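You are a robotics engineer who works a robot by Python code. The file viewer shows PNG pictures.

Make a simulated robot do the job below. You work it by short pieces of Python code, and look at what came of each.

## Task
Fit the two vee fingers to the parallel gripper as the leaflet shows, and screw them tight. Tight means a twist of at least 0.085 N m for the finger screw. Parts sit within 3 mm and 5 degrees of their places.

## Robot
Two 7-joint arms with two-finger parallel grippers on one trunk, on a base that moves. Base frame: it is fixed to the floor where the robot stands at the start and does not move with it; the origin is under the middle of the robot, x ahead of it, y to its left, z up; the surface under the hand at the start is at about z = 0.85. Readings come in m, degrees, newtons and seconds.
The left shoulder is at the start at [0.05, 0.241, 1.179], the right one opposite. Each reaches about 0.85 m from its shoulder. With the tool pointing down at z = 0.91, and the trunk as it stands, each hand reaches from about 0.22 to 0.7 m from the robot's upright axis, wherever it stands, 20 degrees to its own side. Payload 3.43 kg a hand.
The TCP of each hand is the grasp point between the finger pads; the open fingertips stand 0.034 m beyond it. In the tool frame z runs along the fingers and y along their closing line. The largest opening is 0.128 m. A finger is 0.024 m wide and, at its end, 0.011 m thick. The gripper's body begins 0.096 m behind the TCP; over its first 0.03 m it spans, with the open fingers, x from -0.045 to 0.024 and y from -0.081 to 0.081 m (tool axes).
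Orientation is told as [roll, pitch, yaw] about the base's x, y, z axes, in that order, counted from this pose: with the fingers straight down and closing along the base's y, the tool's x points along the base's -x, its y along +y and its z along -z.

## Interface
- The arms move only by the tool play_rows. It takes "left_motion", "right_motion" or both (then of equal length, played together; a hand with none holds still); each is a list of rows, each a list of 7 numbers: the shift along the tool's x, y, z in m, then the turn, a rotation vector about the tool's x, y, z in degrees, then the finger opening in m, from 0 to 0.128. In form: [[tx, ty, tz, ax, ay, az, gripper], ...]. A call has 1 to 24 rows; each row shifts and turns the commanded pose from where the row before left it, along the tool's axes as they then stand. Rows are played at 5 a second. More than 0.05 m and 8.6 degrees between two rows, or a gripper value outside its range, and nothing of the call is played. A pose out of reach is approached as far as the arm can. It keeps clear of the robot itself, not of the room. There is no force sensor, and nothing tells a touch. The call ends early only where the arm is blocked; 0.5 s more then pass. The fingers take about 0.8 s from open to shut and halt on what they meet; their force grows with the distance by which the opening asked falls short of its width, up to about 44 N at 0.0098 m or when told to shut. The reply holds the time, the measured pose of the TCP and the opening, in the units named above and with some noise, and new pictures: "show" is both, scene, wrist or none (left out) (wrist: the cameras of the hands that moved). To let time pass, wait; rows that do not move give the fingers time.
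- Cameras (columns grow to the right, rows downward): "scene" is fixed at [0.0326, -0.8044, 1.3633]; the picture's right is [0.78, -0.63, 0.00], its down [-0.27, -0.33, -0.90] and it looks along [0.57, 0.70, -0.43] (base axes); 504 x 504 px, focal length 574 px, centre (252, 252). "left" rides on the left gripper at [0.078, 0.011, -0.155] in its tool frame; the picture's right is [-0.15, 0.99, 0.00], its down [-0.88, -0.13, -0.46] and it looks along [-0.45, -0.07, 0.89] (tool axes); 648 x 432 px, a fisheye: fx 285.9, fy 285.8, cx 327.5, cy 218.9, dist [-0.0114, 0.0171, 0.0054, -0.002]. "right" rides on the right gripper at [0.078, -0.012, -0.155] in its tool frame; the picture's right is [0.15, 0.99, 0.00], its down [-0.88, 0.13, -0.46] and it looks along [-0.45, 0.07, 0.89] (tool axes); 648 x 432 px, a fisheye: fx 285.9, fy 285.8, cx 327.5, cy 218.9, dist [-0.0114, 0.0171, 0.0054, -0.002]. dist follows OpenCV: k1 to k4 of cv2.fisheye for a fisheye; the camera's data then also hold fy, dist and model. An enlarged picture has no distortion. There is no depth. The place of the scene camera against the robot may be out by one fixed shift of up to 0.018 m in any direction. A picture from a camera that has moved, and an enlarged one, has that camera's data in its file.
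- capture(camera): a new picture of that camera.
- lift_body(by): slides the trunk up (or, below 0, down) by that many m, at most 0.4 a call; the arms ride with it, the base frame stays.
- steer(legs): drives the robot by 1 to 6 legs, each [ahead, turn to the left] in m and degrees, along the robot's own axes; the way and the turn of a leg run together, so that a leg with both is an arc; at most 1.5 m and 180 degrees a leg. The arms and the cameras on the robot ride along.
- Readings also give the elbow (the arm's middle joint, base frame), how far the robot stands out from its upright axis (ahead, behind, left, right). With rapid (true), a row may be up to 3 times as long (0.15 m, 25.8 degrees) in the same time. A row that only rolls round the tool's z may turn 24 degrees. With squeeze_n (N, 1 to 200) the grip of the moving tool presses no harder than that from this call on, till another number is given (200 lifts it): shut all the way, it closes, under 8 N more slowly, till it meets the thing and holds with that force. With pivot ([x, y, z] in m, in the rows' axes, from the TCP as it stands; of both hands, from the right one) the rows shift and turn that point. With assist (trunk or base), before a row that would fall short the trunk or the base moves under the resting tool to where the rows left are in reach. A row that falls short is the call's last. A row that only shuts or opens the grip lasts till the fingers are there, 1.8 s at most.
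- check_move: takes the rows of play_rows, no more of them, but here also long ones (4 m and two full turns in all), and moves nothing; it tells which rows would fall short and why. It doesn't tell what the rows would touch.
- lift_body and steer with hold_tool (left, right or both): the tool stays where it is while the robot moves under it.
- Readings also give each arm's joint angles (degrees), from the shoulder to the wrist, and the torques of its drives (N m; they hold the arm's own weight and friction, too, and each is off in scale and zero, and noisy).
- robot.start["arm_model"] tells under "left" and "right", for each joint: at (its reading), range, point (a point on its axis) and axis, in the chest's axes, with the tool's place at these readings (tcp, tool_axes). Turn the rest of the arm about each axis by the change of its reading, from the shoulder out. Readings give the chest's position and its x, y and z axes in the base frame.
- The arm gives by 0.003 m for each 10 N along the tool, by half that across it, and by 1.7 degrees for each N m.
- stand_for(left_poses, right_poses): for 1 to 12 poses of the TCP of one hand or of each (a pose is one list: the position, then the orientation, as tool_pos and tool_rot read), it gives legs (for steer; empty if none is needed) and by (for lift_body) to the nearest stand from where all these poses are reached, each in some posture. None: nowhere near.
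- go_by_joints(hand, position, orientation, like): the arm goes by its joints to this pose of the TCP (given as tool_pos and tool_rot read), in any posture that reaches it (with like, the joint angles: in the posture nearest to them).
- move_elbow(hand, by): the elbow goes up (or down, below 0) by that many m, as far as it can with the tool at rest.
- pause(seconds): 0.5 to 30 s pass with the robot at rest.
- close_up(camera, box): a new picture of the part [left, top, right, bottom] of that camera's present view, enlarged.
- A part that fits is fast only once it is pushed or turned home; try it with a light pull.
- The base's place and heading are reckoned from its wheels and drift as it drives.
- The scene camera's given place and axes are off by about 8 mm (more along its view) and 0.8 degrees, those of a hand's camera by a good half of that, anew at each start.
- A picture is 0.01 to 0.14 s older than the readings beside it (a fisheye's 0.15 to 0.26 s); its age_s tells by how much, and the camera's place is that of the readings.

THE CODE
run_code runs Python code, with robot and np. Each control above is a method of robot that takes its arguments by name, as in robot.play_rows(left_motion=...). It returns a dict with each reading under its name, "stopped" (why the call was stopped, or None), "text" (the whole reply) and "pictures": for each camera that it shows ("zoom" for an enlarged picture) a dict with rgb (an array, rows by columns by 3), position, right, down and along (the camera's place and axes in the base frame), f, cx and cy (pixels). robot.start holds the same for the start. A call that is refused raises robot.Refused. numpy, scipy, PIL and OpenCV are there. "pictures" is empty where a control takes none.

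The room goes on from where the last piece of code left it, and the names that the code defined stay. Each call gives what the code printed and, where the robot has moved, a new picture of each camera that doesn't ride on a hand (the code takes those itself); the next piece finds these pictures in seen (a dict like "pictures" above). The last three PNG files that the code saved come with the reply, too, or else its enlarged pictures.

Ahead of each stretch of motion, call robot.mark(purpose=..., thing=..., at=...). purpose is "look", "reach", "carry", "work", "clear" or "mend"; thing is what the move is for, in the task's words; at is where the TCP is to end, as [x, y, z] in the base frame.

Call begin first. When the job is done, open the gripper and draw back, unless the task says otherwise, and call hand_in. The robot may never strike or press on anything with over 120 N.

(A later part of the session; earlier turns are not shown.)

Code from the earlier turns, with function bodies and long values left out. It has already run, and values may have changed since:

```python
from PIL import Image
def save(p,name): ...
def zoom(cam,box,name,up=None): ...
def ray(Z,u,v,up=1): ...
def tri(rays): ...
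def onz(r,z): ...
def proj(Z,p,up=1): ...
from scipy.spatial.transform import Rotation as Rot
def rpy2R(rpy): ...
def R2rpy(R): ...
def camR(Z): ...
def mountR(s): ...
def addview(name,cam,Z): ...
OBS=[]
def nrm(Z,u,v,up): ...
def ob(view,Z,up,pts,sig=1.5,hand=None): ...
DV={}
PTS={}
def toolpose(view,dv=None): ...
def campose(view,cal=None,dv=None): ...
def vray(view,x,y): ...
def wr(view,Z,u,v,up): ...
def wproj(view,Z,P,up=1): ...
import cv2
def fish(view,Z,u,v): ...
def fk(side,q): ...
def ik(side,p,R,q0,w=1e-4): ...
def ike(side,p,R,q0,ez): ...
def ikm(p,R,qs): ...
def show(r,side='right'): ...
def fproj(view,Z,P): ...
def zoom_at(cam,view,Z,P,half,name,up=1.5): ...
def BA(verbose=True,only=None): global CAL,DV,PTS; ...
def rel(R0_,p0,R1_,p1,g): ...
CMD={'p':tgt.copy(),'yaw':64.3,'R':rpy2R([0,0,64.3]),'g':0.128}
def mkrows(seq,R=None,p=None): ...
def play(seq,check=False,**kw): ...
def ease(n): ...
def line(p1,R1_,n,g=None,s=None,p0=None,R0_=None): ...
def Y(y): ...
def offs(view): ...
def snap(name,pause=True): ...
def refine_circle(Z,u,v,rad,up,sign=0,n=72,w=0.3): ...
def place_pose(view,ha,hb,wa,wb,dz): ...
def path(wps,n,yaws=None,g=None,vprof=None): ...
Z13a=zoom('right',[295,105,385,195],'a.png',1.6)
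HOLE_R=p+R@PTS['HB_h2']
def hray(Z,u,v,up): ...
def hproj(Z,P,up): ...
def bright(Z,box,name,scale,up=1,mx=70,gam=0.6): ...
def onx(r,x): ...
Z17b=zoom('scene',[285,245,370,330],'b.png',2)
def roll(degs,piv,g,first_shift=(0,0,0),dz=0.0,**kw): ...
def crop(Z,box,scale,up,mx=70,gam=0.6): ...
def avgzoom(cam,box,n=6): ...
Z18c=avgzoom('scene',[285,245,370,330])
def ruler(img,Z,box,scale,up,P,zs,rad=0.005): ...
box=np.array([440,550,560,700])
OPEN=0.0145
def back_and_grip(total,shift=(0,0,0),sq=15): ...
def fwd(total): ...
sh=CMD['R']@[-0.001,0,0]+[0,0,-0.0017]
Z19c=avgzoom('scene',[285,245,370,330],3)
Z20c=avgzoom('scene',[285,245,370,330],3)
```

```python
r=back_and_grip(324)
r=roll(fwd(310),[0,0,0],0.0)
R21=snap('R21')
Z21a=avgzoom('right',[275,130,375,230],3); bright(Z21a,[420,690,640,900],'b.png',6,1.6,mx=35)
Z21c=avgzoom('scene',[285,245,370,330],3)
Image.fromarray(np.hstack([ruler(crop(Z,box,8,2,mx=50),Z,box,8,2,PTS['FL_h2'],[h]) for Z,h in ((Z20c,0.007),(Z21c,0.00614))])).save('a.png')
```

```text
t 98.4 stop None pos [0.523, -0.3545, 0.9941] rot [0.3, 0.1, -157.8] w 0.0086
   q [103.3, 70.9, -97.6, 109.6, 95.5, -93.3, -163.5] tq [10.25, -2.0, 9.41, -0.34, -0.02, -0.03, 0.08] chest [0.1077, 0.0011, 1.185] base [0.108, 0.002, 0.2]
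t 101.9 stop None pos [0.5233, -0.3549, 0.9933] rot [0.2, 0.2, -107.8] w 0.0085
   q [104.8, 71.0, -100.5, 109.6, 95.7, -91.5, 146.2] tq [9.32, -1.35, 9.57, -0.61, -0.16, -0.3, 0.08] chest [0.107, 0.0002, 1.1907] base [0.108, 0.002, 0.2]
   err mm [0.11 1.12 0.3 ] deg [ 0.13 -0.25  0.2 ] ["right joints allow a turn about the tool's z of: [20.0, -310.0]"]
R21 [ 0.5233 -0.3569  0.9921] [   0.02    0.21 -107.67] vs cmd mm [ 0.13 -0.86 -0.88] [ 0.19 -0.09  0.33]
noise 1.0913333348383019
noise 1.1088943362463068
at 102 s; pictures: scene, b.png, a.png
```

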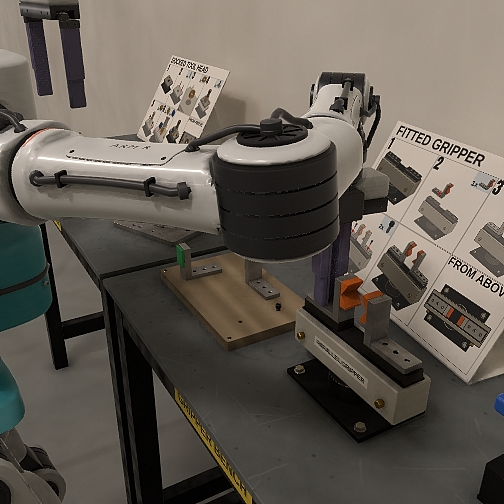

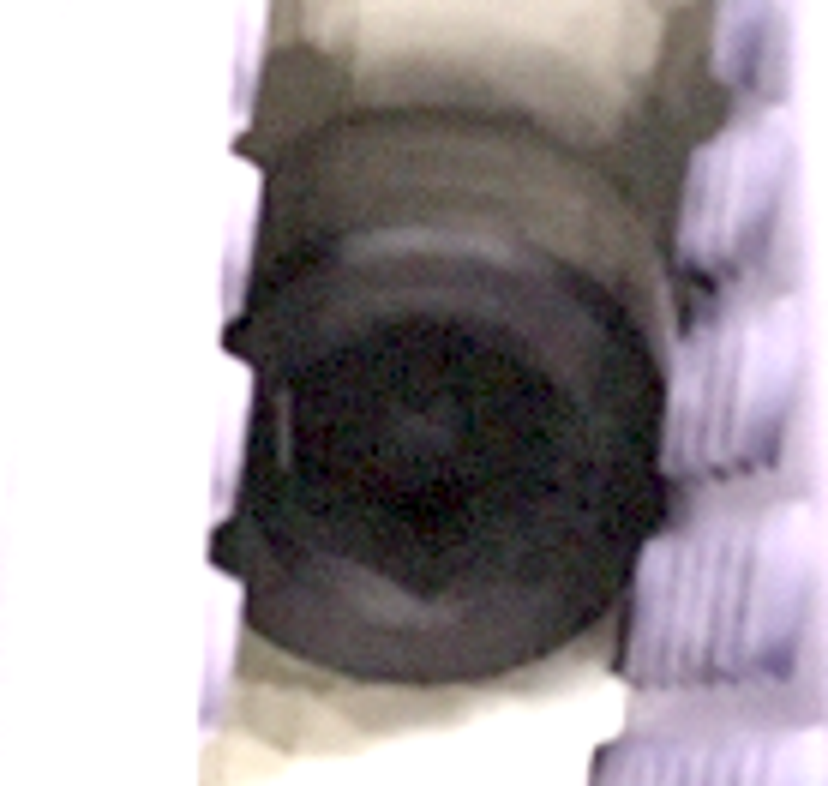

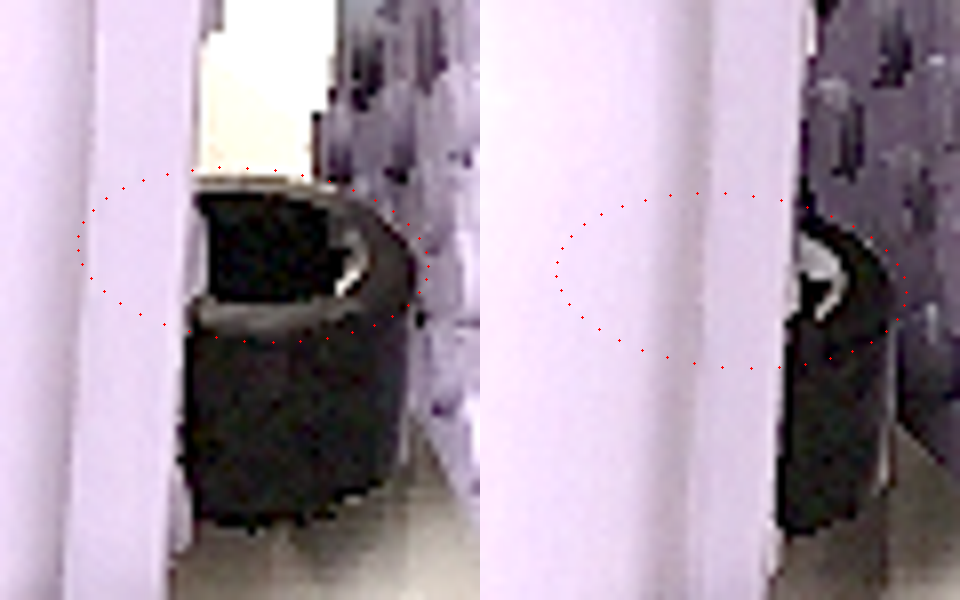

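```python
p0=CMD['p'].copy(); y0=R2rpy(CMD['R'])[2]
robot.mark(purpose='clear',thing='first finger screw',at=[float(p0[0]),float(p0[1]),1.02])
r=play([(p0,CMD['R'],OPEN)])
sB=PTS['screwB']; tg=np.r_[sB[:2]+[0.0,-0.0003],0.9060]
wps=[[p0[0],p0[1]+0.001,1.012],[0.531,-0.32,1.025],[0.546,-0.262,1.005],[0.5535,-0.228,0.965],[tg[0],tg[1],0.94],tg]
n=22; rate=np.array([0,0,2,5]+[8.4]*15+[6,3,0.5]); ys=y0+np.cumsum(rate)
seq=path(wps,n,yaws=ys,g=0.026)
for i in range(5): seq[i]=(seq[i][0],seq[i][1],OPEN)
for s,y in zip(seq,ys): print(np.round(s[0],3),round(y),end=' ')
robot.mark(purpose='reach',thing='second finger screw',at=[float(x) for x in tg])
r=play(seq,check=True)
R22=snap('R22')
Z22a=zoom('right',[275,150,375,250],'a.png',1.6)
Z22b=zoom('scene',[240,265,370,350],'b.png',2)
Z22c=zoom('right',[180,40,470,300],'c.png',1.6)
```

```text
t 103.0 stop None pos [0.5236, -0.3578, 0.9917] rot [0.1, 0.0, -107.7] w 0.0143
   q [104.7, 70.9, -100.5, 109.5, 95.7, -91.7, 146.1] tq [9.87, -1.9, 9.82, 0.04, 0.06, 0.05, 0.0] chest [0.1067, -0.0002, 1.1907] base [0.1079, 0.002, 0.2]
   err mm [ 0.41 -1.78 -1.3 ] deg [-0.03 -0.1   0.3 ]
[ 0.523 -0.356  0.995] -108 [ 0.523 -0.356  1.002] -108 [ 0.523 -0.355  1.011] -106 [ 0.524 -0.35   1.018] -101 [ 0.527 -0.336  1.023] -93 [ 0.531 -0.321  1.025] -84 [ 0.534 -0.309  1.024] -76 [ 0.537 -0.296  1.021] -67 [ 0.541 -0.283  1.016] -59 [ 0.544 -0.271  1.01 ] -51 [ 0.546 -0.261  1.004] -42 [ 0.549 -0.251  0.997] -34 [ 0.551 -0.242  0.987] -25 [ 0.552 -0.233  0.976] -17 [ 0.554 -0.228  0.964] -9 [ 0.554 -0.223  0.952] 0 [ 0.555 -0.222  0.939] 8 [ 0.555 -0.222  0.927] 17 [ 0.555 -0.222  0.918] 25 [ 0.555 -0.222  0.911] 31 [ 0.555 -0.222  0.907] 34 [ 0.555 -0.222  0.906] 35 t 107.7 stop None pos [0.555, -0.2217, 0.9059] rot [0.1, 0.1, 34.5] w 0.0256
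   q [93.6, 48.5, -102.7, 105.8, 89.7, -79.7, 22.7] tq [12.57, -0.94, 9.53, 0.08, -0.04, 0.03, -0.01] chest [0.1092, -0.0001, 1.1858] base [0.108, 0.002, 0.2]
   err mm [ 0.47 -0.14 -0.1 ] deg [ 0.03  0.14 -0.  ]
R22 [ 0.5544 -0.2215  0.9058] [ 0.04  0.1  34.54] vs cmd mm [-0.09  0.1  -0.23] [-0.02  0.1   0.04]
at 108 s; pictures: scene, a.png, b.png, c.png
```

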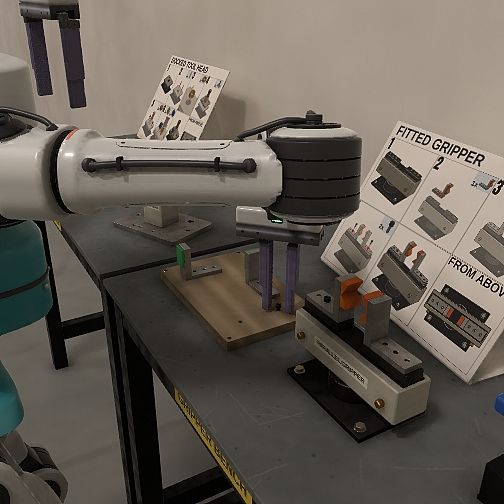

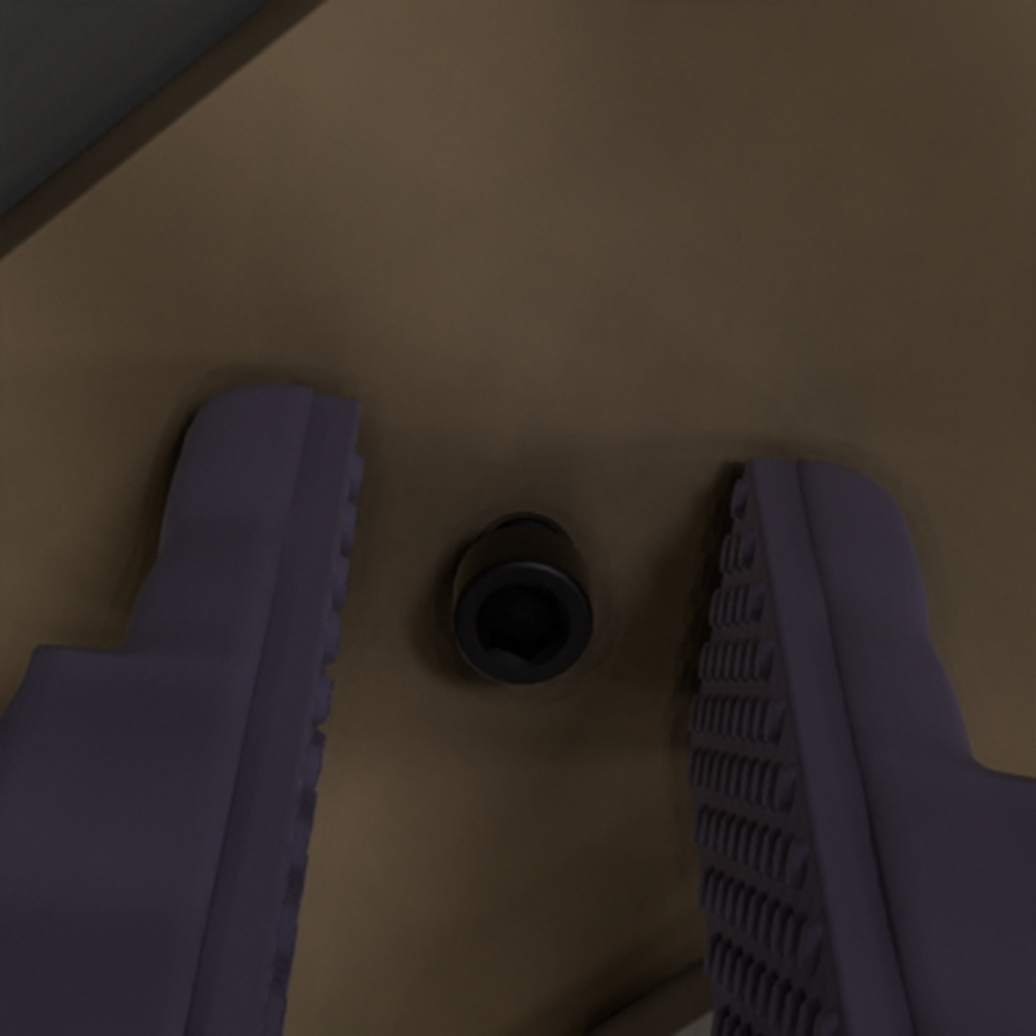

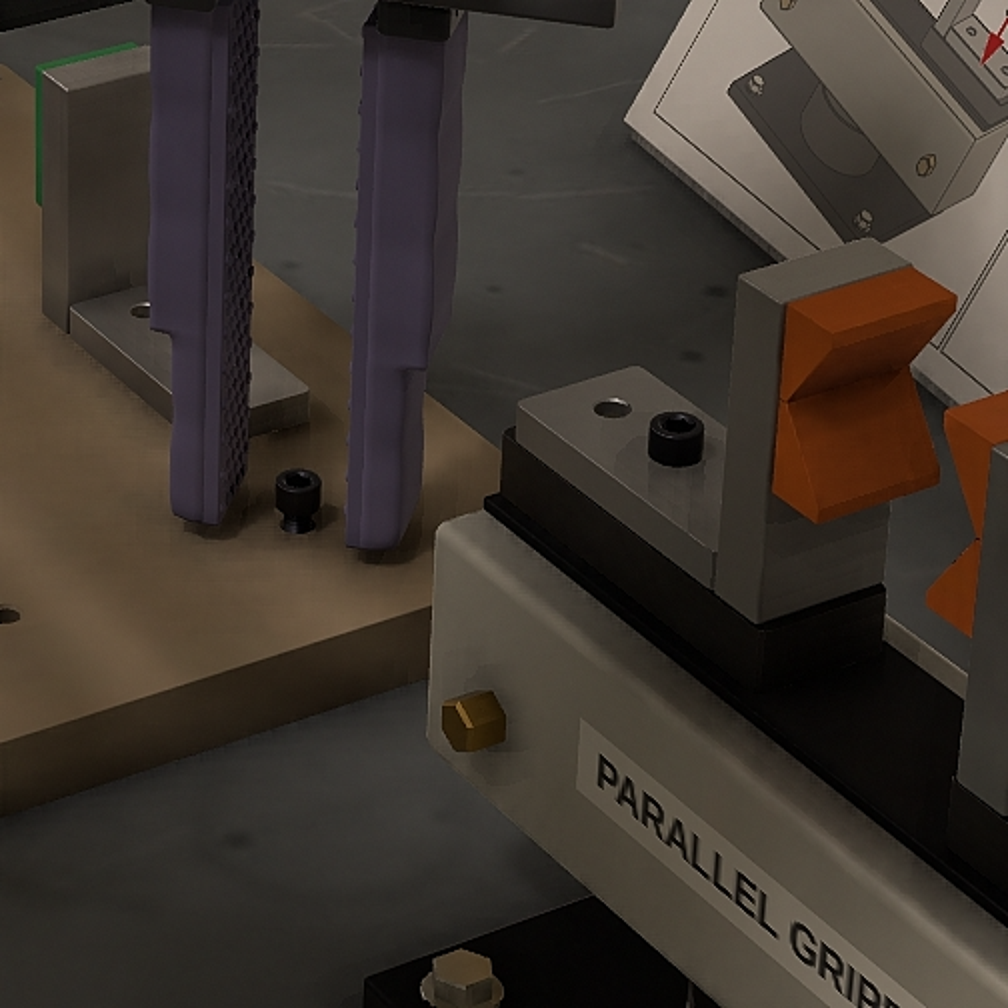

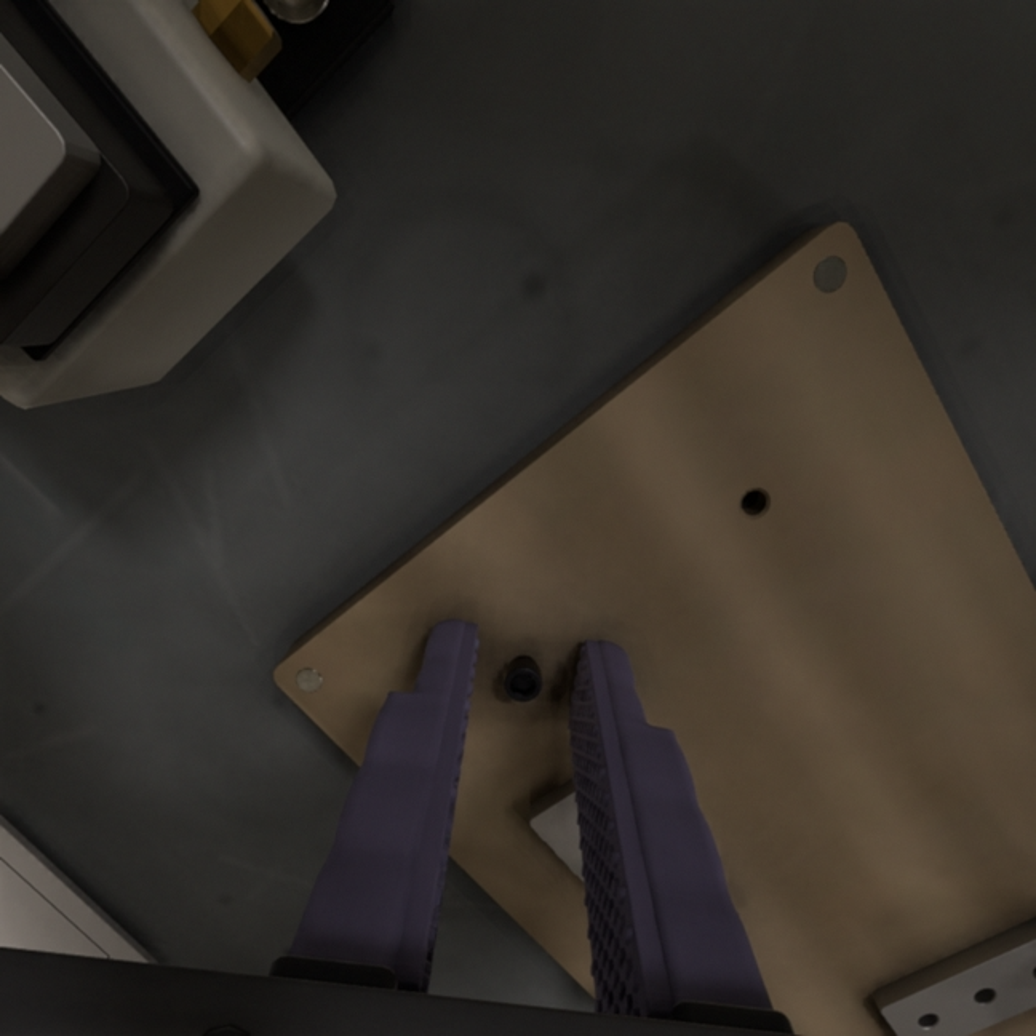

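```python
ob('R22',Z22a,1.6,{'screwB':(523,623)},sig=2)
ob('R22',Z22c,1.6,{'boardnail':(829,274),'boardnail3':(309,679),'C_h3':(985,996),'C_h2':(929,1020)},sig=1.5)
BA(verbose=False); R,p=toolpose('R22'); e=R.T@(PTS['screwB']-p); print(e*1000)
SL0=avgzoom('scene',[285,280,370,365],4)
p1=CMD['p']+CMD['R']@[e[0],e[1],e[2]-0.0279]
r=play([(p1,CMD['R'],0.026),(p1,CMD['R'],0.0)],squeeze_n=20)
assert 0.007<r['right_gripper_width']<0.0105
p0=CMD['p'].copy(); y0=R2rpy(CMD['R'])[2]; tg=np.r_[HOLE_R[:2]+[0.0,0],1.019]
wps=[[p0[0],p0[1],0.945],[0.550,-0.245,1.01],[0.538,-0.31,1.065],[0.522,-0.39,1.078],[0.508,-0.465,1.076],[tg[0],tg[1],1.052],tg]
rate=np.array([0,0,2,5]+[8.4]*15+[7,4,2,0.5,0]); rate=rate/rate.sum()*(181-y0); ys=y0+np.cumsum(rate); print(rate.max())
seq=path(wps,24,yaws=ys)
for s,y in zip(seq,ys): print(np.round(s[0],3),round(y),end=' ')
robot.mark(purpose='carry',thing='second finger screw',at=[float(tg[0]),float(tg[1]),0.995])
r=play(seq,check=True); print([l for l in r['text'].split('\n') if 'allow' in l])
R23=snap('R23')
Z23a=zoom('right',[275,130,375,230],'a.png',1.6)
Z23b=zoom('scene',[350,300,435,385],'b.png',2)
```

```text
[-0.7607 -0.5865 28.8823]
noise 1.1087807915721901
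t 109.9 stop None pos [0.5548, -0.2208, 0.9047] rot [0.1, 0.1, 34.5] w 0.0088
   q [93.4, 48.3, -102.7, 105.5, 89.7, -79.7, 22.6] tq [13.08, -0.58, 9.56, 0.31, -0.01, -0.04, 0.02] chest [0.1092, -0.0002, 1.1858] base [0.108, 0.002, 0.2]
   err mm [-0.69  0.81 -0.32] deg [ 0.03  0.14 -0.  ]
8.399999999999988
[ 0.555 -0.222  0.908] 35 [ 0.555 -0.222  0.917] 35 [ 0.555 -0.222  0.933] 37 [ 0.555 -0.222  0.954] 42 [ 0.554 -0.228  0.975] 50 [ 0.552 -0.237  0.995] 58 [ 0.55  -0.247  1.013] 67 [ 0.547 -0.259  1.029] 75 [ 0.544 -0.276  1.045] 84 [ 0.541 -0.294  1.058] 92 [ 0.538 -0.312  1.066] 100 [ 0.534 -0.332  1.071] 109 [ 0.529 -0.353  1.075] 117 [ 0.525 -0.374  1.077] 126 [ 0.521 -0.395  1.078] 134 [ 0.517 -0.417  1.078] 142 [ 0.513 -0.439  1.077] 151 [ 0.509 -0.459  1.076] 159 [ 0.505 -0.478  1.07 ] 168 [ 0.502 -0.489  1.053] 175 [ 0.502 -0.489  1.04 ] 179 [ 0.502 -0.489  1.029] 181 [ 0.502 -0.489  1.021] 181 [ 0.502 -0.489  1.019] 181 t 115.0 stop None pos [0.5022, -0.4908, 1.0186] rot [0.1, -0.1, -178.8] w 0.0088
   q [99.2, 83.7, -88.6, 98.4, 92.5, -100.3, -166.2] tq [7.93, -1.38, 9.96, 0.46, -0.02, 0.03, 0.09] chest [0.108, -0.0003, 1.191] base [0.108, 0.002, 0.2]
   err mm [ 0.32 -1.81 -0.4 ] deg [-0.1  0.1  0.2]
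["right joints allow a turn about the tool's z of: [330.0, 0.0]"]
R23 [ 0.5011 -0.4897  1.0187] [   0.02   -0.12 -178.8 ] vs cmd mm [-0.73 -0.7  -0.34] [-0.03  0.11  0.2 ]
at 116 s; pictures: scene, a.png, b.png
```

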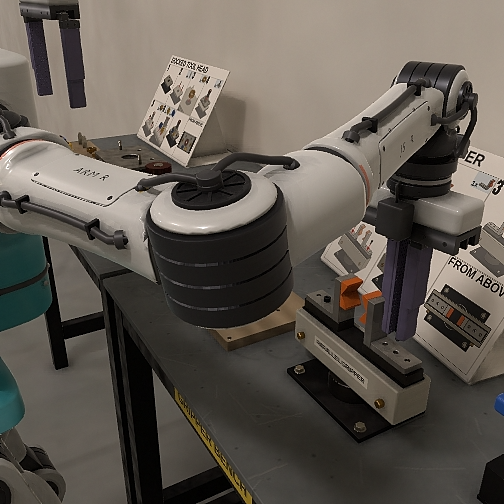

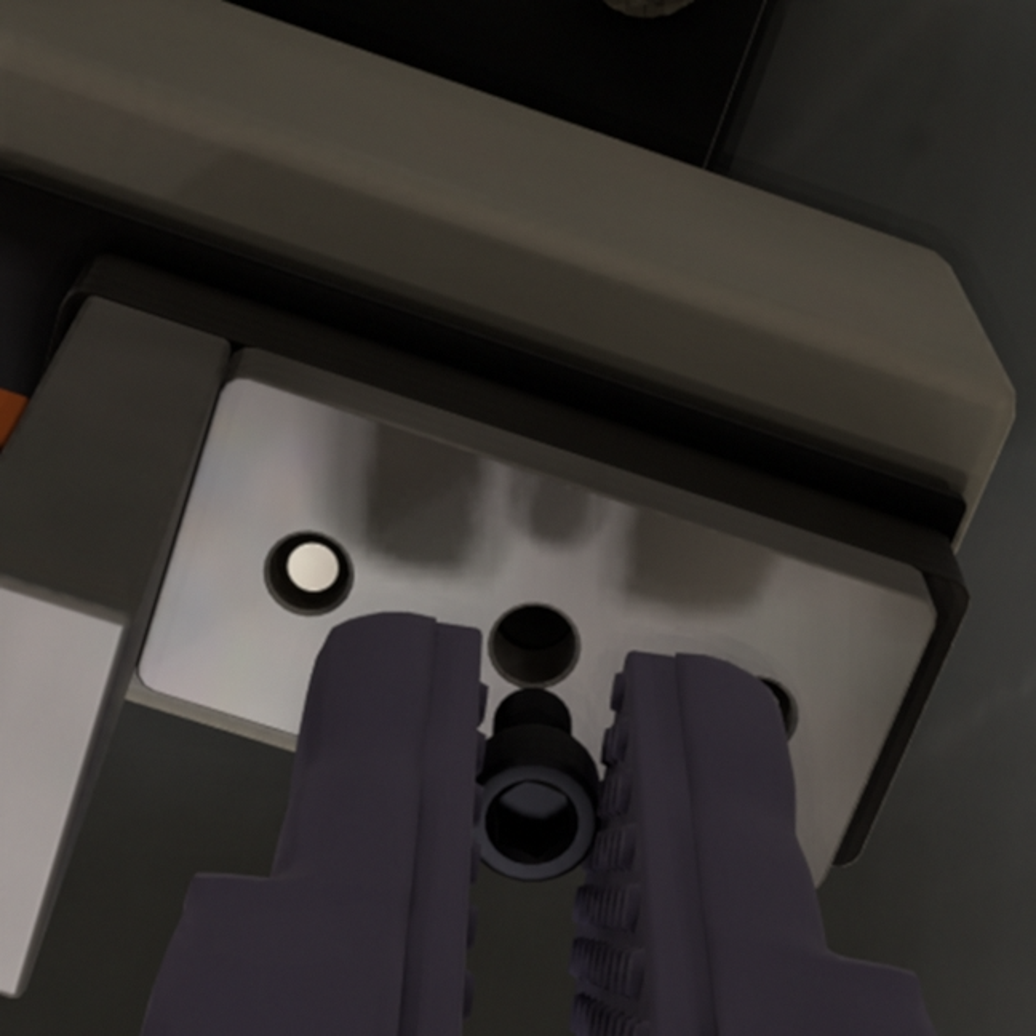

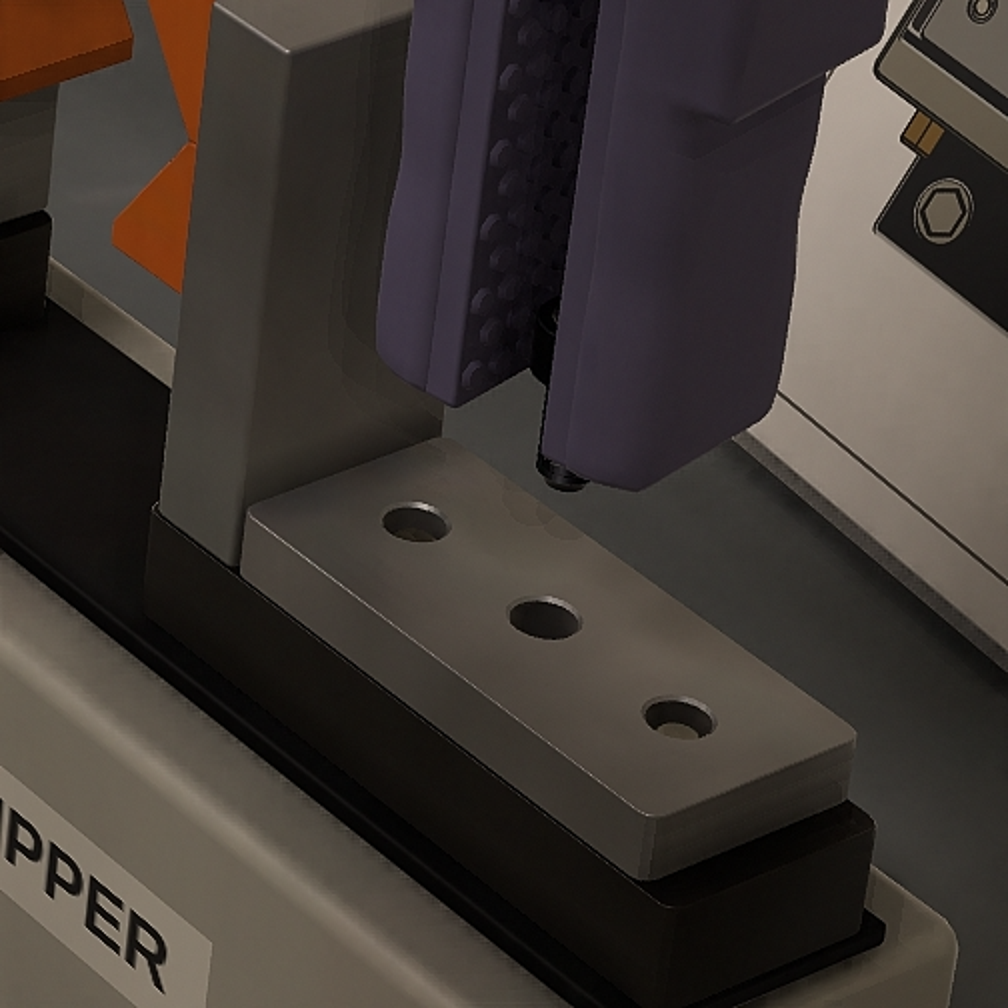

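```python
print(refine_circle(Z23a,534,645,43,1.6,w=0.2),refine_circle(Z23a,309,573,43,1.6,w=0.15),refine_circle(Z23a,533,822,44,1.6,w=0.15))
ob('R23',Z23a,1.6,{'FR_h2':(534.5,645),'FR_h3':(309,573)},sig=2)
ob('S',Z23b,2,{'FR_h2':(546,618),'FR_h3':(417,522),'FR_h1':(679,717)},sig=1.5)
ob('R13',Z13a,1.6,{'FR_h1':(498,236),'FR_h2':(448.5,522.7),'FR_h3':(403.7,788)},sig=2.5)
ob('R23',Z23a,1.6,{'HS2_tip':(533,724)},sig=2,hand='R23')
ob('S',Z23b,2,{'HS2_tip':(566,472)},sig=2.5,hand='R23')
BA(only=['HS','FR'])
R,p=toolpose('R23'); e=p+R@PTS['HS2_tip']-PTS['FR_h2']; print(e*1000)
print('head',onz(hray(Z23a,533,822,1.6),0.0279)*1000)
```

```text
(array([534.4061, 647.2801]), np.float64(44.29456384485408), np.float64(0.24847534104590638)) (array([308.8881, 574.539 ]), np.float64(43.639841271553344), np.float64(0.1715463066441771)) (array([531.555 , 824.5136]), np.float64(43.354353804166855), np.float64(0.4483865480371691))
cost 241.6 408
scene [-18.37 -13.67  -6.84] [-0.23   0.035 -0.216] sd [1.47 1.03 1.21] [0.07 0.08 0.09]
right [ 5.96 -0.54  2.67] [ 0.11   0.221 -0.265] sd [0.38 0.35 0.56] [0.08 0.08 0.09]
R12 [ 0.42  0.61 -0.31] [ 0.022 -0.011 -0.002]
R13 [-0.74 -0.82 -0.23] [-0.024  0.016 -0.021]
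R14 [ 1.02 -0.77 -0.37] [ 0.003 -0.039  0.04 ]
R16 [-0.77  0.11  0.16] [ 0.005  0.017 -0.   ]
R22 [-0.97  0.28  0.51] [-0.049  0.042  1.552]
R23 [ 0.23  0.62 -0.14] [ 0.01  -0.006 -0.001]
HS1_tip [-1.32 -0.03 45.59] [0.4 0.3 0.9]
FR_h2 [ 501.8  -489.28  956.29] [0.4 0.4 0.6]
FR_h3 [ 504.8  -470.46  956.36] [0.4 0.4 0.6]
FR_h1 [ 498.78 -507.93  956.26] [0.4 0.4 0.6]
HS2_tip [ 0.84  0.07 45.04] [0.4 0.3 0.9]
  big R22 boardnail [ 2.7 11.2]
  big R22 C_h3 [26.5 -9.7]
  big R22 C_h2 [25.4 -9.7]
[ 0.3355  0.14   17.1944]
head [ 0.6681  0.1522 27.9   ]
at 116 s; pictures: none, as the robot has not moved
```

```python
OBS[:]=[o for o in OBS if not(o[0]=='R22' and o[1].startswith('C_'))]
ob('R22',Z22c,1.6,{'C_h2':(985,996),'C_h1':(929,1020)},sig=1.5); DV['R22']=np.zeros(6)
BA(only=['HS','FR'])
R,p=toolpose('R23'); e=p+R@PTS['HS2_tip']-PTS['FR_h2']; print(e*1000)
assert np.linalg.norm(e[:2])<0.001
p0=CMD['p'].copy(); dxy=-e[:2]; D=e[2]+0.0073
seq=[(p0+np.r_[dxy*f,-D*z],CMD['R'],0.0) for f,z in ((0.5,0.08),(1,0.27),(1,0.46),(1,0.6),(1,0.7),(1,0.8),(1,0.89),(1,0.96),(1,1))]
r=play(seq)
R24=snap('R24')
Z24a=zoom('right',[275,130,375,230],'a.png',1.6)
Z24b=zoom('scene',[350,300,435,385],'b.png',2)
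```

```text
cost 59.2 408
scene [-18.45 -13.67  -6.89] [-0.22   0.034 -0.236] sd [1.47 1.03 1.2 ] [0.07 0.08 0.09]
right [ 5.99 -0.44  2.72] [ 0.093  0.19  -0.226] sd [0.37 0.34 0.56] [0.08 0.08 0.09]
R12 [ 0.4   0.6  -0.27] [ 0.022 -0.01   0.   ]
R13 [-0.76 -0.83 -0.19] [-0.024  0.016 -0.019]
R14 [ 1.   -0.81 -0.23] [ 0.003 -0.037  0.055]
R16 [-0.81  0.13  0.17] [0.006 0.017 0.   ]
R22 [ 0.06  0.55 -0.69] [ 0.005 -0.016 -0.032]
R23 [ 0.19  0.64 -0.11] [ 0.011 -0.005 -0.   ]
HS1_tip [-1.31 -0.03 45.49] [0.4 0.3 0.9]
FR_h2 [ 501.76 -489.27  956.43] [0.4 0.4 0.6]
FR_h3 [ 504.77 -470.46  956.5 ] [0.3 0.4 0.6]
FR_h1 [ 498.73 -507.92  956.41] [0.4 0.4 0.6]
HS2_tip [ 0.86  0.07 44.93] [0.4 0.3 0.9]
[ 0.3414  0.143  17.1858]
t 117.6 stop None pos [0.5026, -0.4897, 0.9952] rot [0.2, -0.1, -178.9] w 0.0088
   q [96.4, 84.3, -89.8, 99.2, 91.5, -96.5, -166.0] tq [7.4, -1.83, 9.97, 1.5, 0.75, 0.15, 0.08] chest [0.1079, -0.0005, 1.1911] base [0.108, 0.002, 0.2]
   err mm [ 1.07 -0.56  0.69] deg [-0.2  0.1  0.1]
R24 [ 0.5009 -0.4901  0.9943] [   0.19   -0.01 -178.82] vs cmd mm [-0.6  -0.98 -0.26] [-0.19  0.01  0.18]
at 118 s; pictures: scene, a.png, b.png
```

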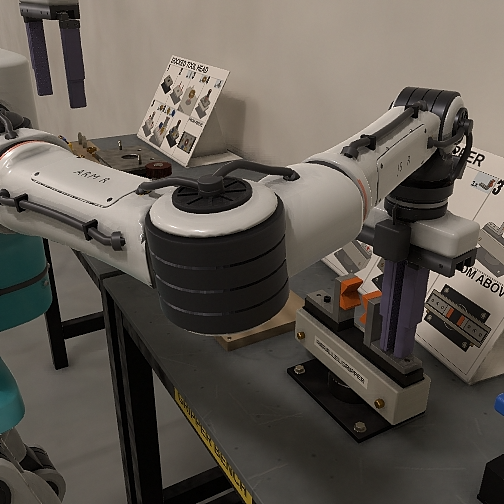

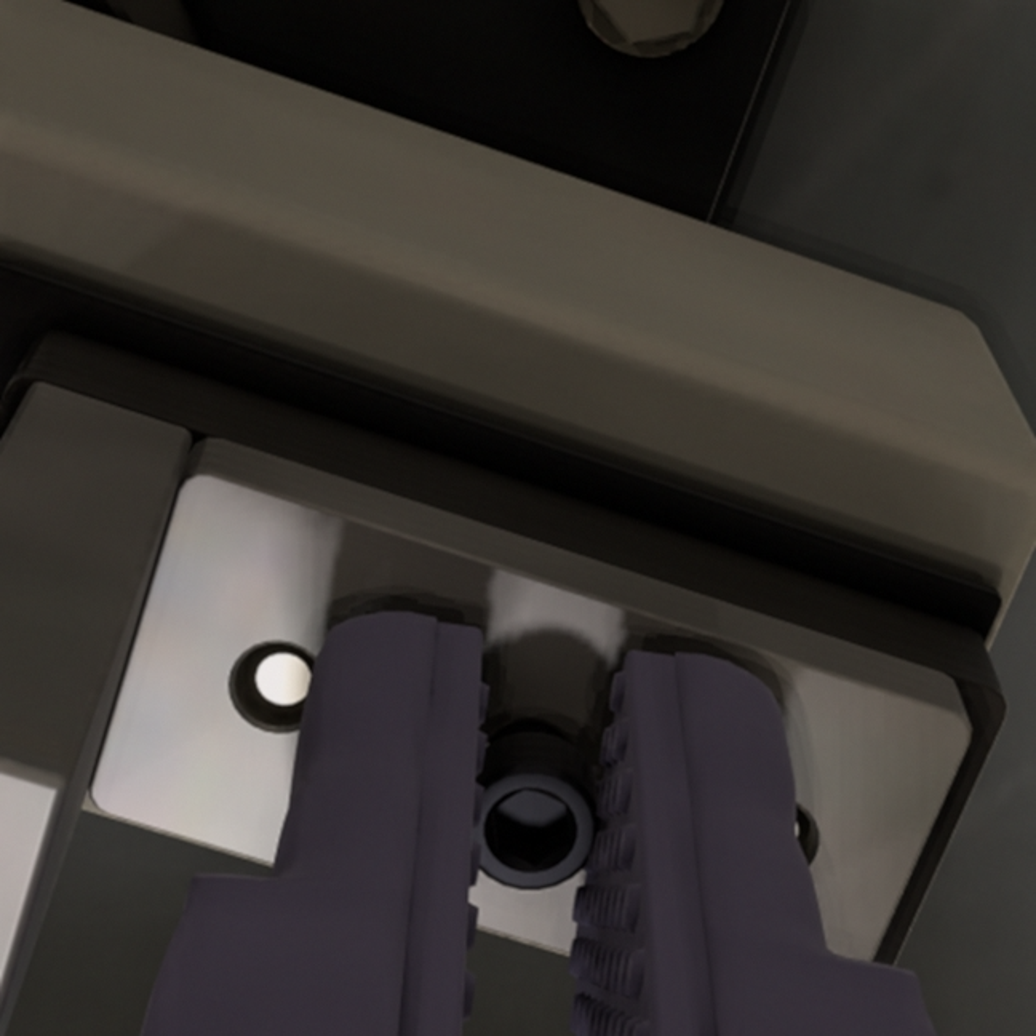

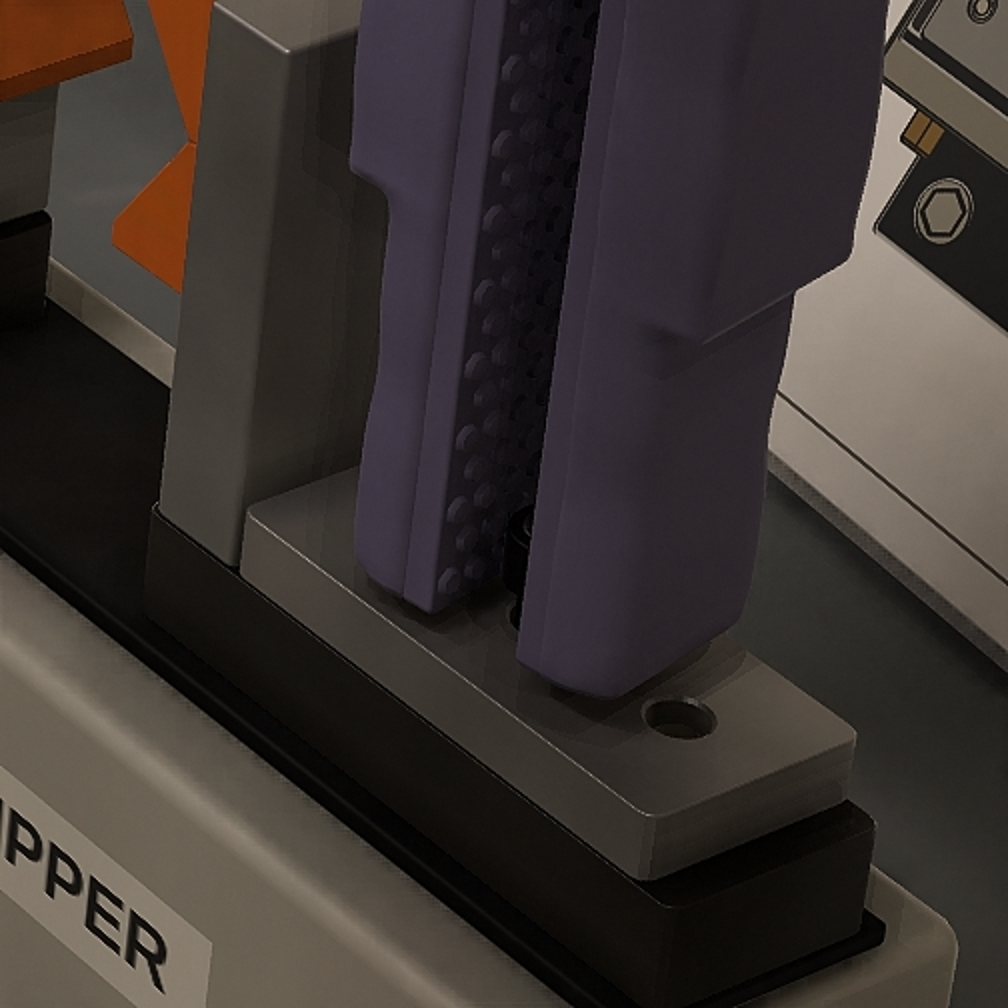

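```python
robot.mark(purpose='work',thing='second finger screw',at=[float(x) for x in CMD['p']])
r=roll([6,14]+[20.5]*14+[14,5],[0,0,0],0.0,first_shift=(0.0,-0.0004,-0.0003))
R25=snap('R25')
Z25a=zoom('right',[275,130,375,230],'b.png',1.6)
Z25c=avgzoom('scene',[350,300,435,385],3)
boxR=np.array([480,490,620,660])
Image.fromarray(np.hstack([ruler(crop(Z,boxR,7,2,mx=50),Z,boxR,7,2,PTS['FR_h2'],[h]) for Z,h in ((Z24b,0.0105),(Z25c,0.0096))])).save('a.png')
```

```text
t 122.1 stop None pos [0.5024, -0.4887, 0.9945] rot [0.3, -0.3, -145.3] w 0.0087
   q [83.6, 84.3, -76.8, 99.6, 90.2, -96.9, 160.5] tq [8.28, 0.33, 10.53, 1.54, 0.57, 0.01, 0.09] chest [0.108, 0.0005, 1.1949] base [0.108, 0.002, 0.2]
   err mm [0.87 0.84 0.29] deg [-0.42  0.07 -0.3 ] ["right joints allow a turn about the tool's z of: [10.0, -330.0]"]
R25 [ 0.5008 -0.4902  0.9929] [   0.32   -0.13 -145.15] vs cmd mm [-0.77 -0.66 -1.28] [-0.33 -0.08 -0.15]
noise 1.1061366693093686
at 123 s; pictures: scene, b.png, a.png
```

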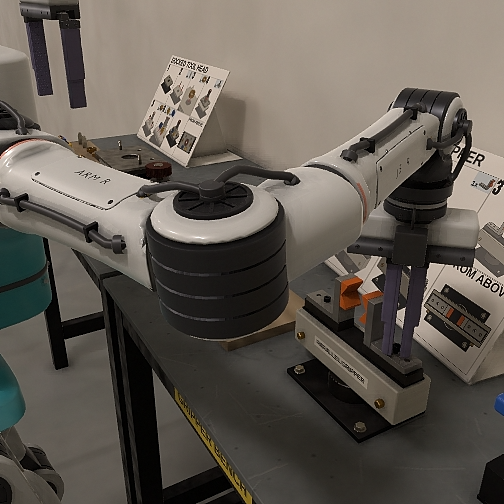

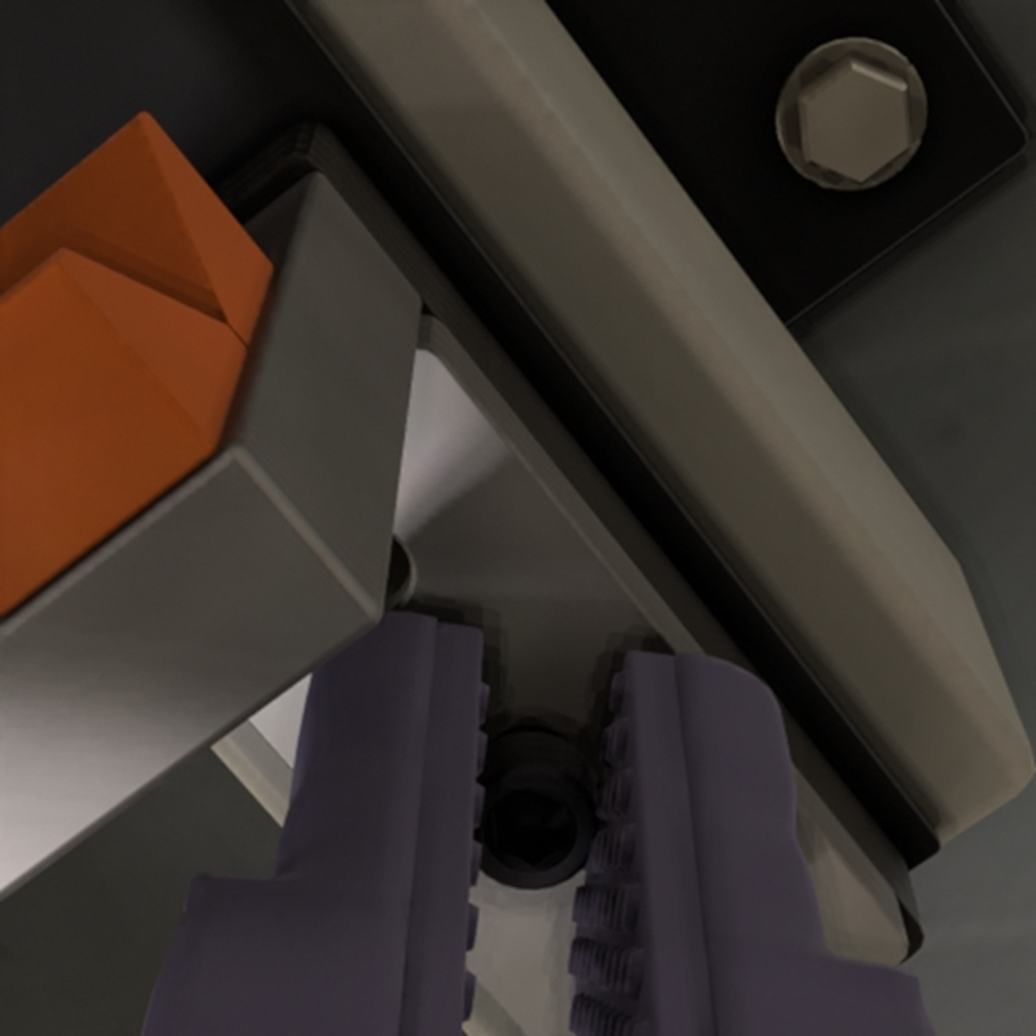

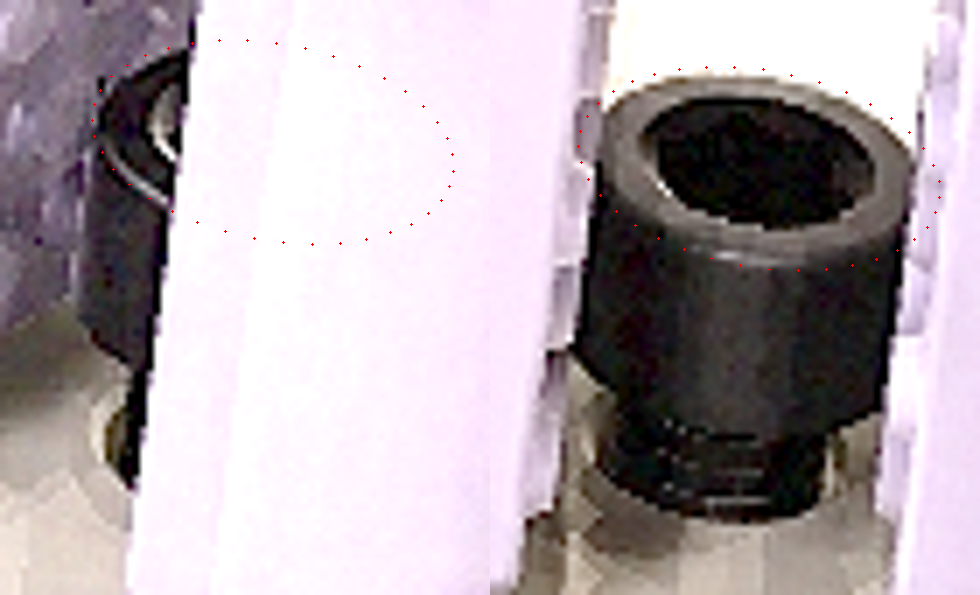

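```python
print(CMD['p'])
r=back_and_grip(324,(0,-0.0004,-0.0012))
r=roll(fwd(326),[0,0,0],0.0)
for i in range(2):
    r=back_and_grip(326)
    r=roll(fwd(326),[0,0,0],0.0)
R26=snap('R26')
Z26a=zoom('right',[275,130,375,230],'b.png',1.6)
Z26c=avgzoom('scene',[350,300,435,385],3)
Image.fromarray(np.hstack([ruler(crop(Z,boxR,7,2,mx=50),Z,boxR,7,2,PTS['FR_h2'],[h]) for Z,h in ((Z25c,0.0096),(Z26c,0.0069))])).save('a.png')
```

```text
[ 0.5015 -0.4895  0.9942]
t 127.4 stop None pos [0.502, -0.4887, 0.994] rot [0.1, 0.0, 179.0] w 0.0087
   q [71.0, 84.1, -64.1, 99.4, 89.2, -97.2, -164.2] tq [8.15, 2.2, 9.86, 0.36, 0.01, -0.07, -0.04] chest [0.1087, 0.001, 1.199] base [0.108, 0.002, 0.2]
t 131.8 stop None pos [0.5024, -0.4887, 0.992] rot [0.0, 0.0, -146.9] w 0.0083
   q [60.7, 83.3, -52.7, 99.3, 88.0, -98.7, 161.9] tq [10.23, 4.02, 12.31, 0.29, -0.07, -0.11, 0.0] chest [0.1089, 0.0008, 1.1989] base [0.108, 0.002, 0.2]
   err mm [ 0.87  1.24 -1.01] deg [0.  0.  0.1] ["right joints allow a turn about the tool's z of: [10.0, -330.0]"]
t 137.5 stop None pos [0.5013, -0.4898, 0.9941] rot [0.3, -0.2, 179.1] w 0.009
   q [54.4, 82.3, -45.2, 99.4, 86.8, -100.3, -164.2] tq [8.72, 2.88, 10.23, 1.3, 0.32, 0.41, 0.05] chest [0.1085, 0.0009, 1.199] base [0.1079, 0.002, 0.2]
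t 141.4 stop None pos [0.502, -0.4897, 0.9931] rot [0.0, 0.1, -146.9] w 0.009
   q [46.6, 81.6, -36.4, 99.5, 85.9, -101.1, 161.7] tq [9.42, 5.29, 10.87, 0.65, 0.02, -0.07, 0.01] chest [0.1087, 0.0009, 1.199] base [0.108, 0.002, 0.2]
   err mm [0.47 0.24 0.09] deg [ 0.05 -0.08  0.1 ] ["right joints allow a turn about the tool's z of: [10.0, -330.0]"]
t 146.6 stop None pos [0.5029, -0.4898, 0.9952] rot [0.1, 0.1, 178.7] w 0.0087
   q [45.4, 80.8, -34.3, 99.1, 85.3, -102.3, -164.1] tq [7.02, 5.34, 8.63, 0.86, 0.08, 0.15, 0.01] chest [0.1085, 0.0011, 1.199] base [0.108, 0.002, 0.2]
t 150.4 stop None pos [0.502, -0.4888, 0.9934] rot [-0.1, -0.1, -147.4] w 0.0087
   q [38.2, 78.7, -25.3, 99.2, 83.2, -104.6, 161.8] tq [7.79, 5.93, 9.81, 1.28, -0.05, 0.0, 0.04] chest [0.1087, 0.001, 1.199] base [0.108, 0.002, 0.2]
   err mm [0.47 1.14 0.39] deg [ 0.03  0.14 -0.4 ] ["right joints allow a turn about the tool's z of: [10.0, -330.0]"]
R26 [ 0.5016 -0.4898  0.9931] [  -0.02    0.09 -147.11] vs cmd mm [0.09 0.11 0.06] [ 0.07 -0.06 -0.11]
noise 1.1091013791738278
at 151 s; pictures: scene, b.png, a.png
```

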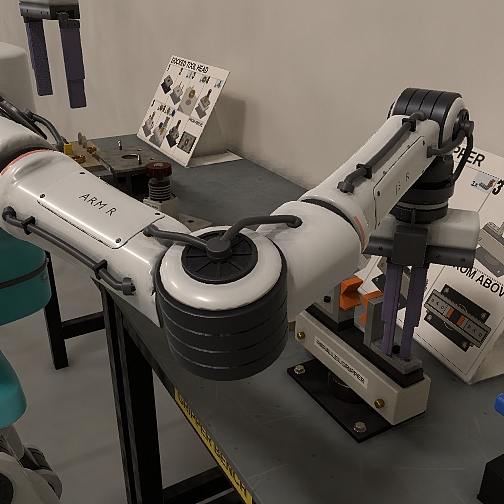

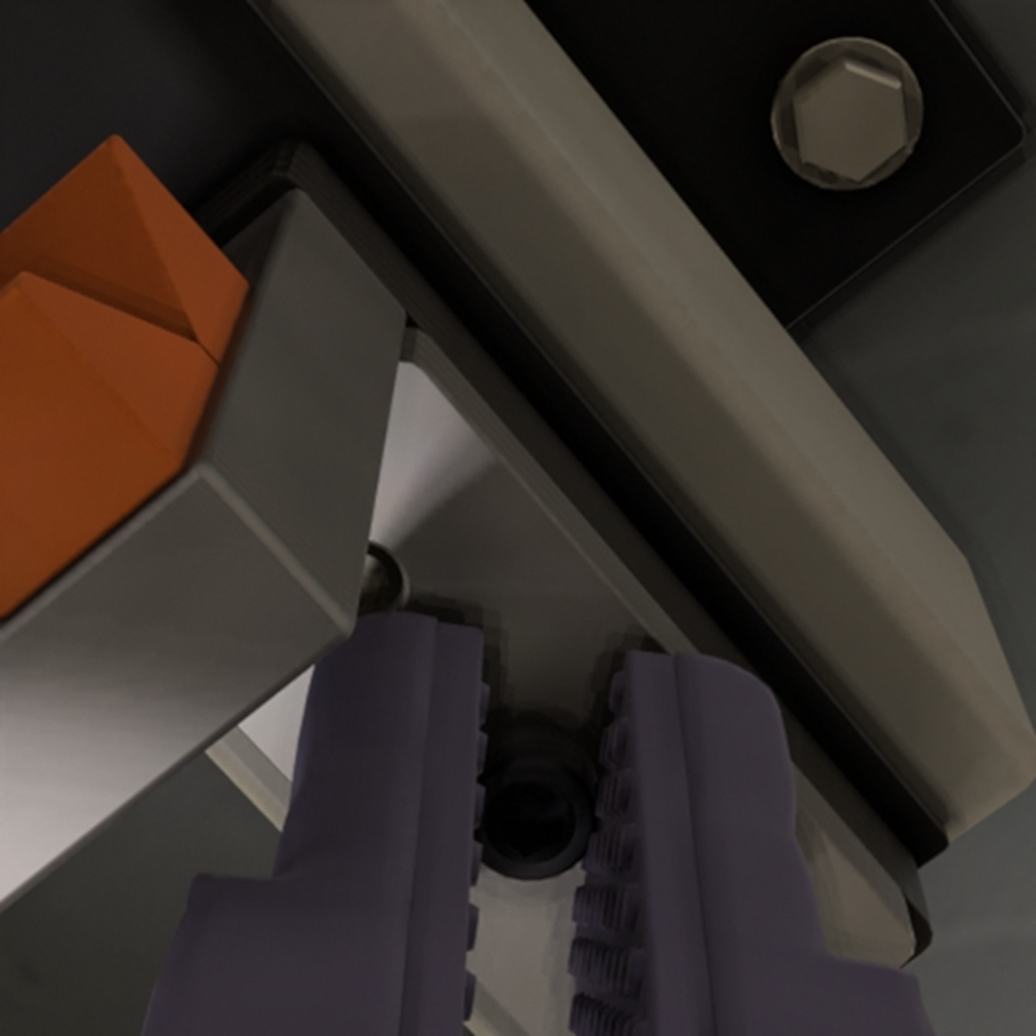

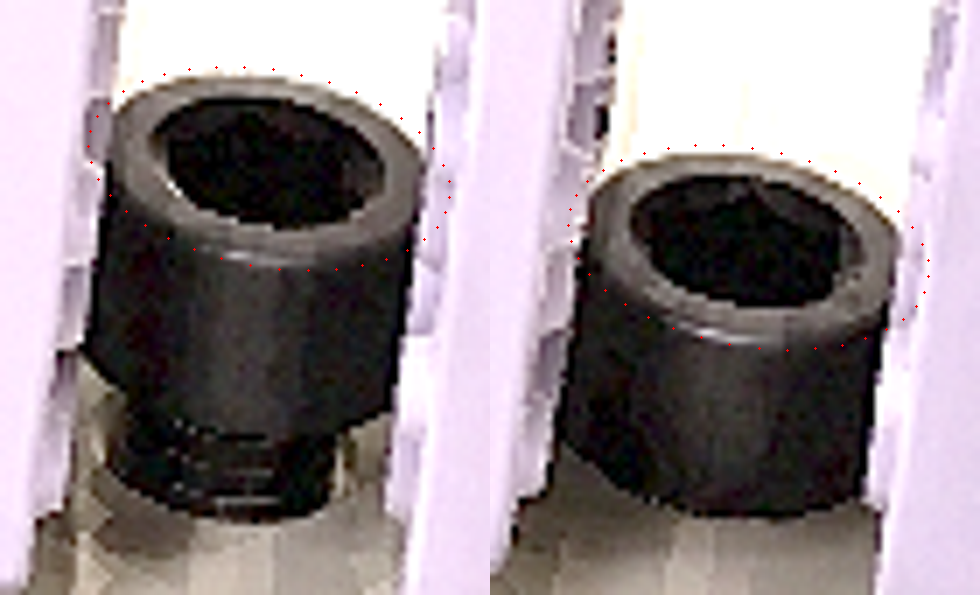

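```python
r=back_and_grip(326)
r=roll(fwd(290),[0,0,0],0.0)
R27=snap('R27'); save(R27,'c.png'); print(r['right_elbow'])
Z27c=avgzoom('scene',[350,300,435,385],3)
Image.fromarray(np.hstack([ruler(crop(Z,boxR,7,2,mx=50),Z,boxR,7,2,PTS['FR_h2'],[h]) for Z,h in ((Z26c,0.0069),(Z27c,0.0061))])).save('a.png')
L2=robot.capture(camera='left')['pictures']['left']; addview('L2','left',L2)
ZL2=zoom_at('left','L2',L2,[0.51,-0.45,0.96],40,'b.png',1.5)
```

```text
t 155.6 stop None pos [0.5009, -0.4905, 0.9934] rot [0.0, -0.1, 178.7] w 0.0088
   q [40.2, 80.0, -28.5, 99.3, 84.3, -103.1, -164.2] tq [8.21, 5.55, 9.77, 1.4, 0.0, 0.0, -0.02] chest [0.1087, 0.001, 1.199] base [0.108, 0.002, 0.2]
t 159.0 stop None pos [0.5025, -0.4905, 0.9915] rot [0.1, 0.1, -111.3] w 0.0087
   q [36.8, 78.9, -24.3, 99.5, 83.0, -104.1, 125.8] tq [9.46, 5.92, 11.67, 2.36, 0.69, 0.11, 0.06] chest [0.1073, -0.0005, 1.2002] base [0.108, 0.002, 0.2]
   err mm [ 0.97 -0.56 -1.51] deg [ 0.06 -0.13 -0.3 ] ["right joints allow a turn about the tool's z of: [40.0, -290.0]"]
R27 [ 0.502  -0.4904  0.9913] [   0.02    0.05 -111.33] vs cmd mm [ 0.5  -0.49 -1.68] [ 0.04 -0.03 -0.33]
[0.213, -0.5404, 1.1563]
noise 1.1087211709066962
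at 159 s; pictures: scene, c.png, a.png, b.png
```

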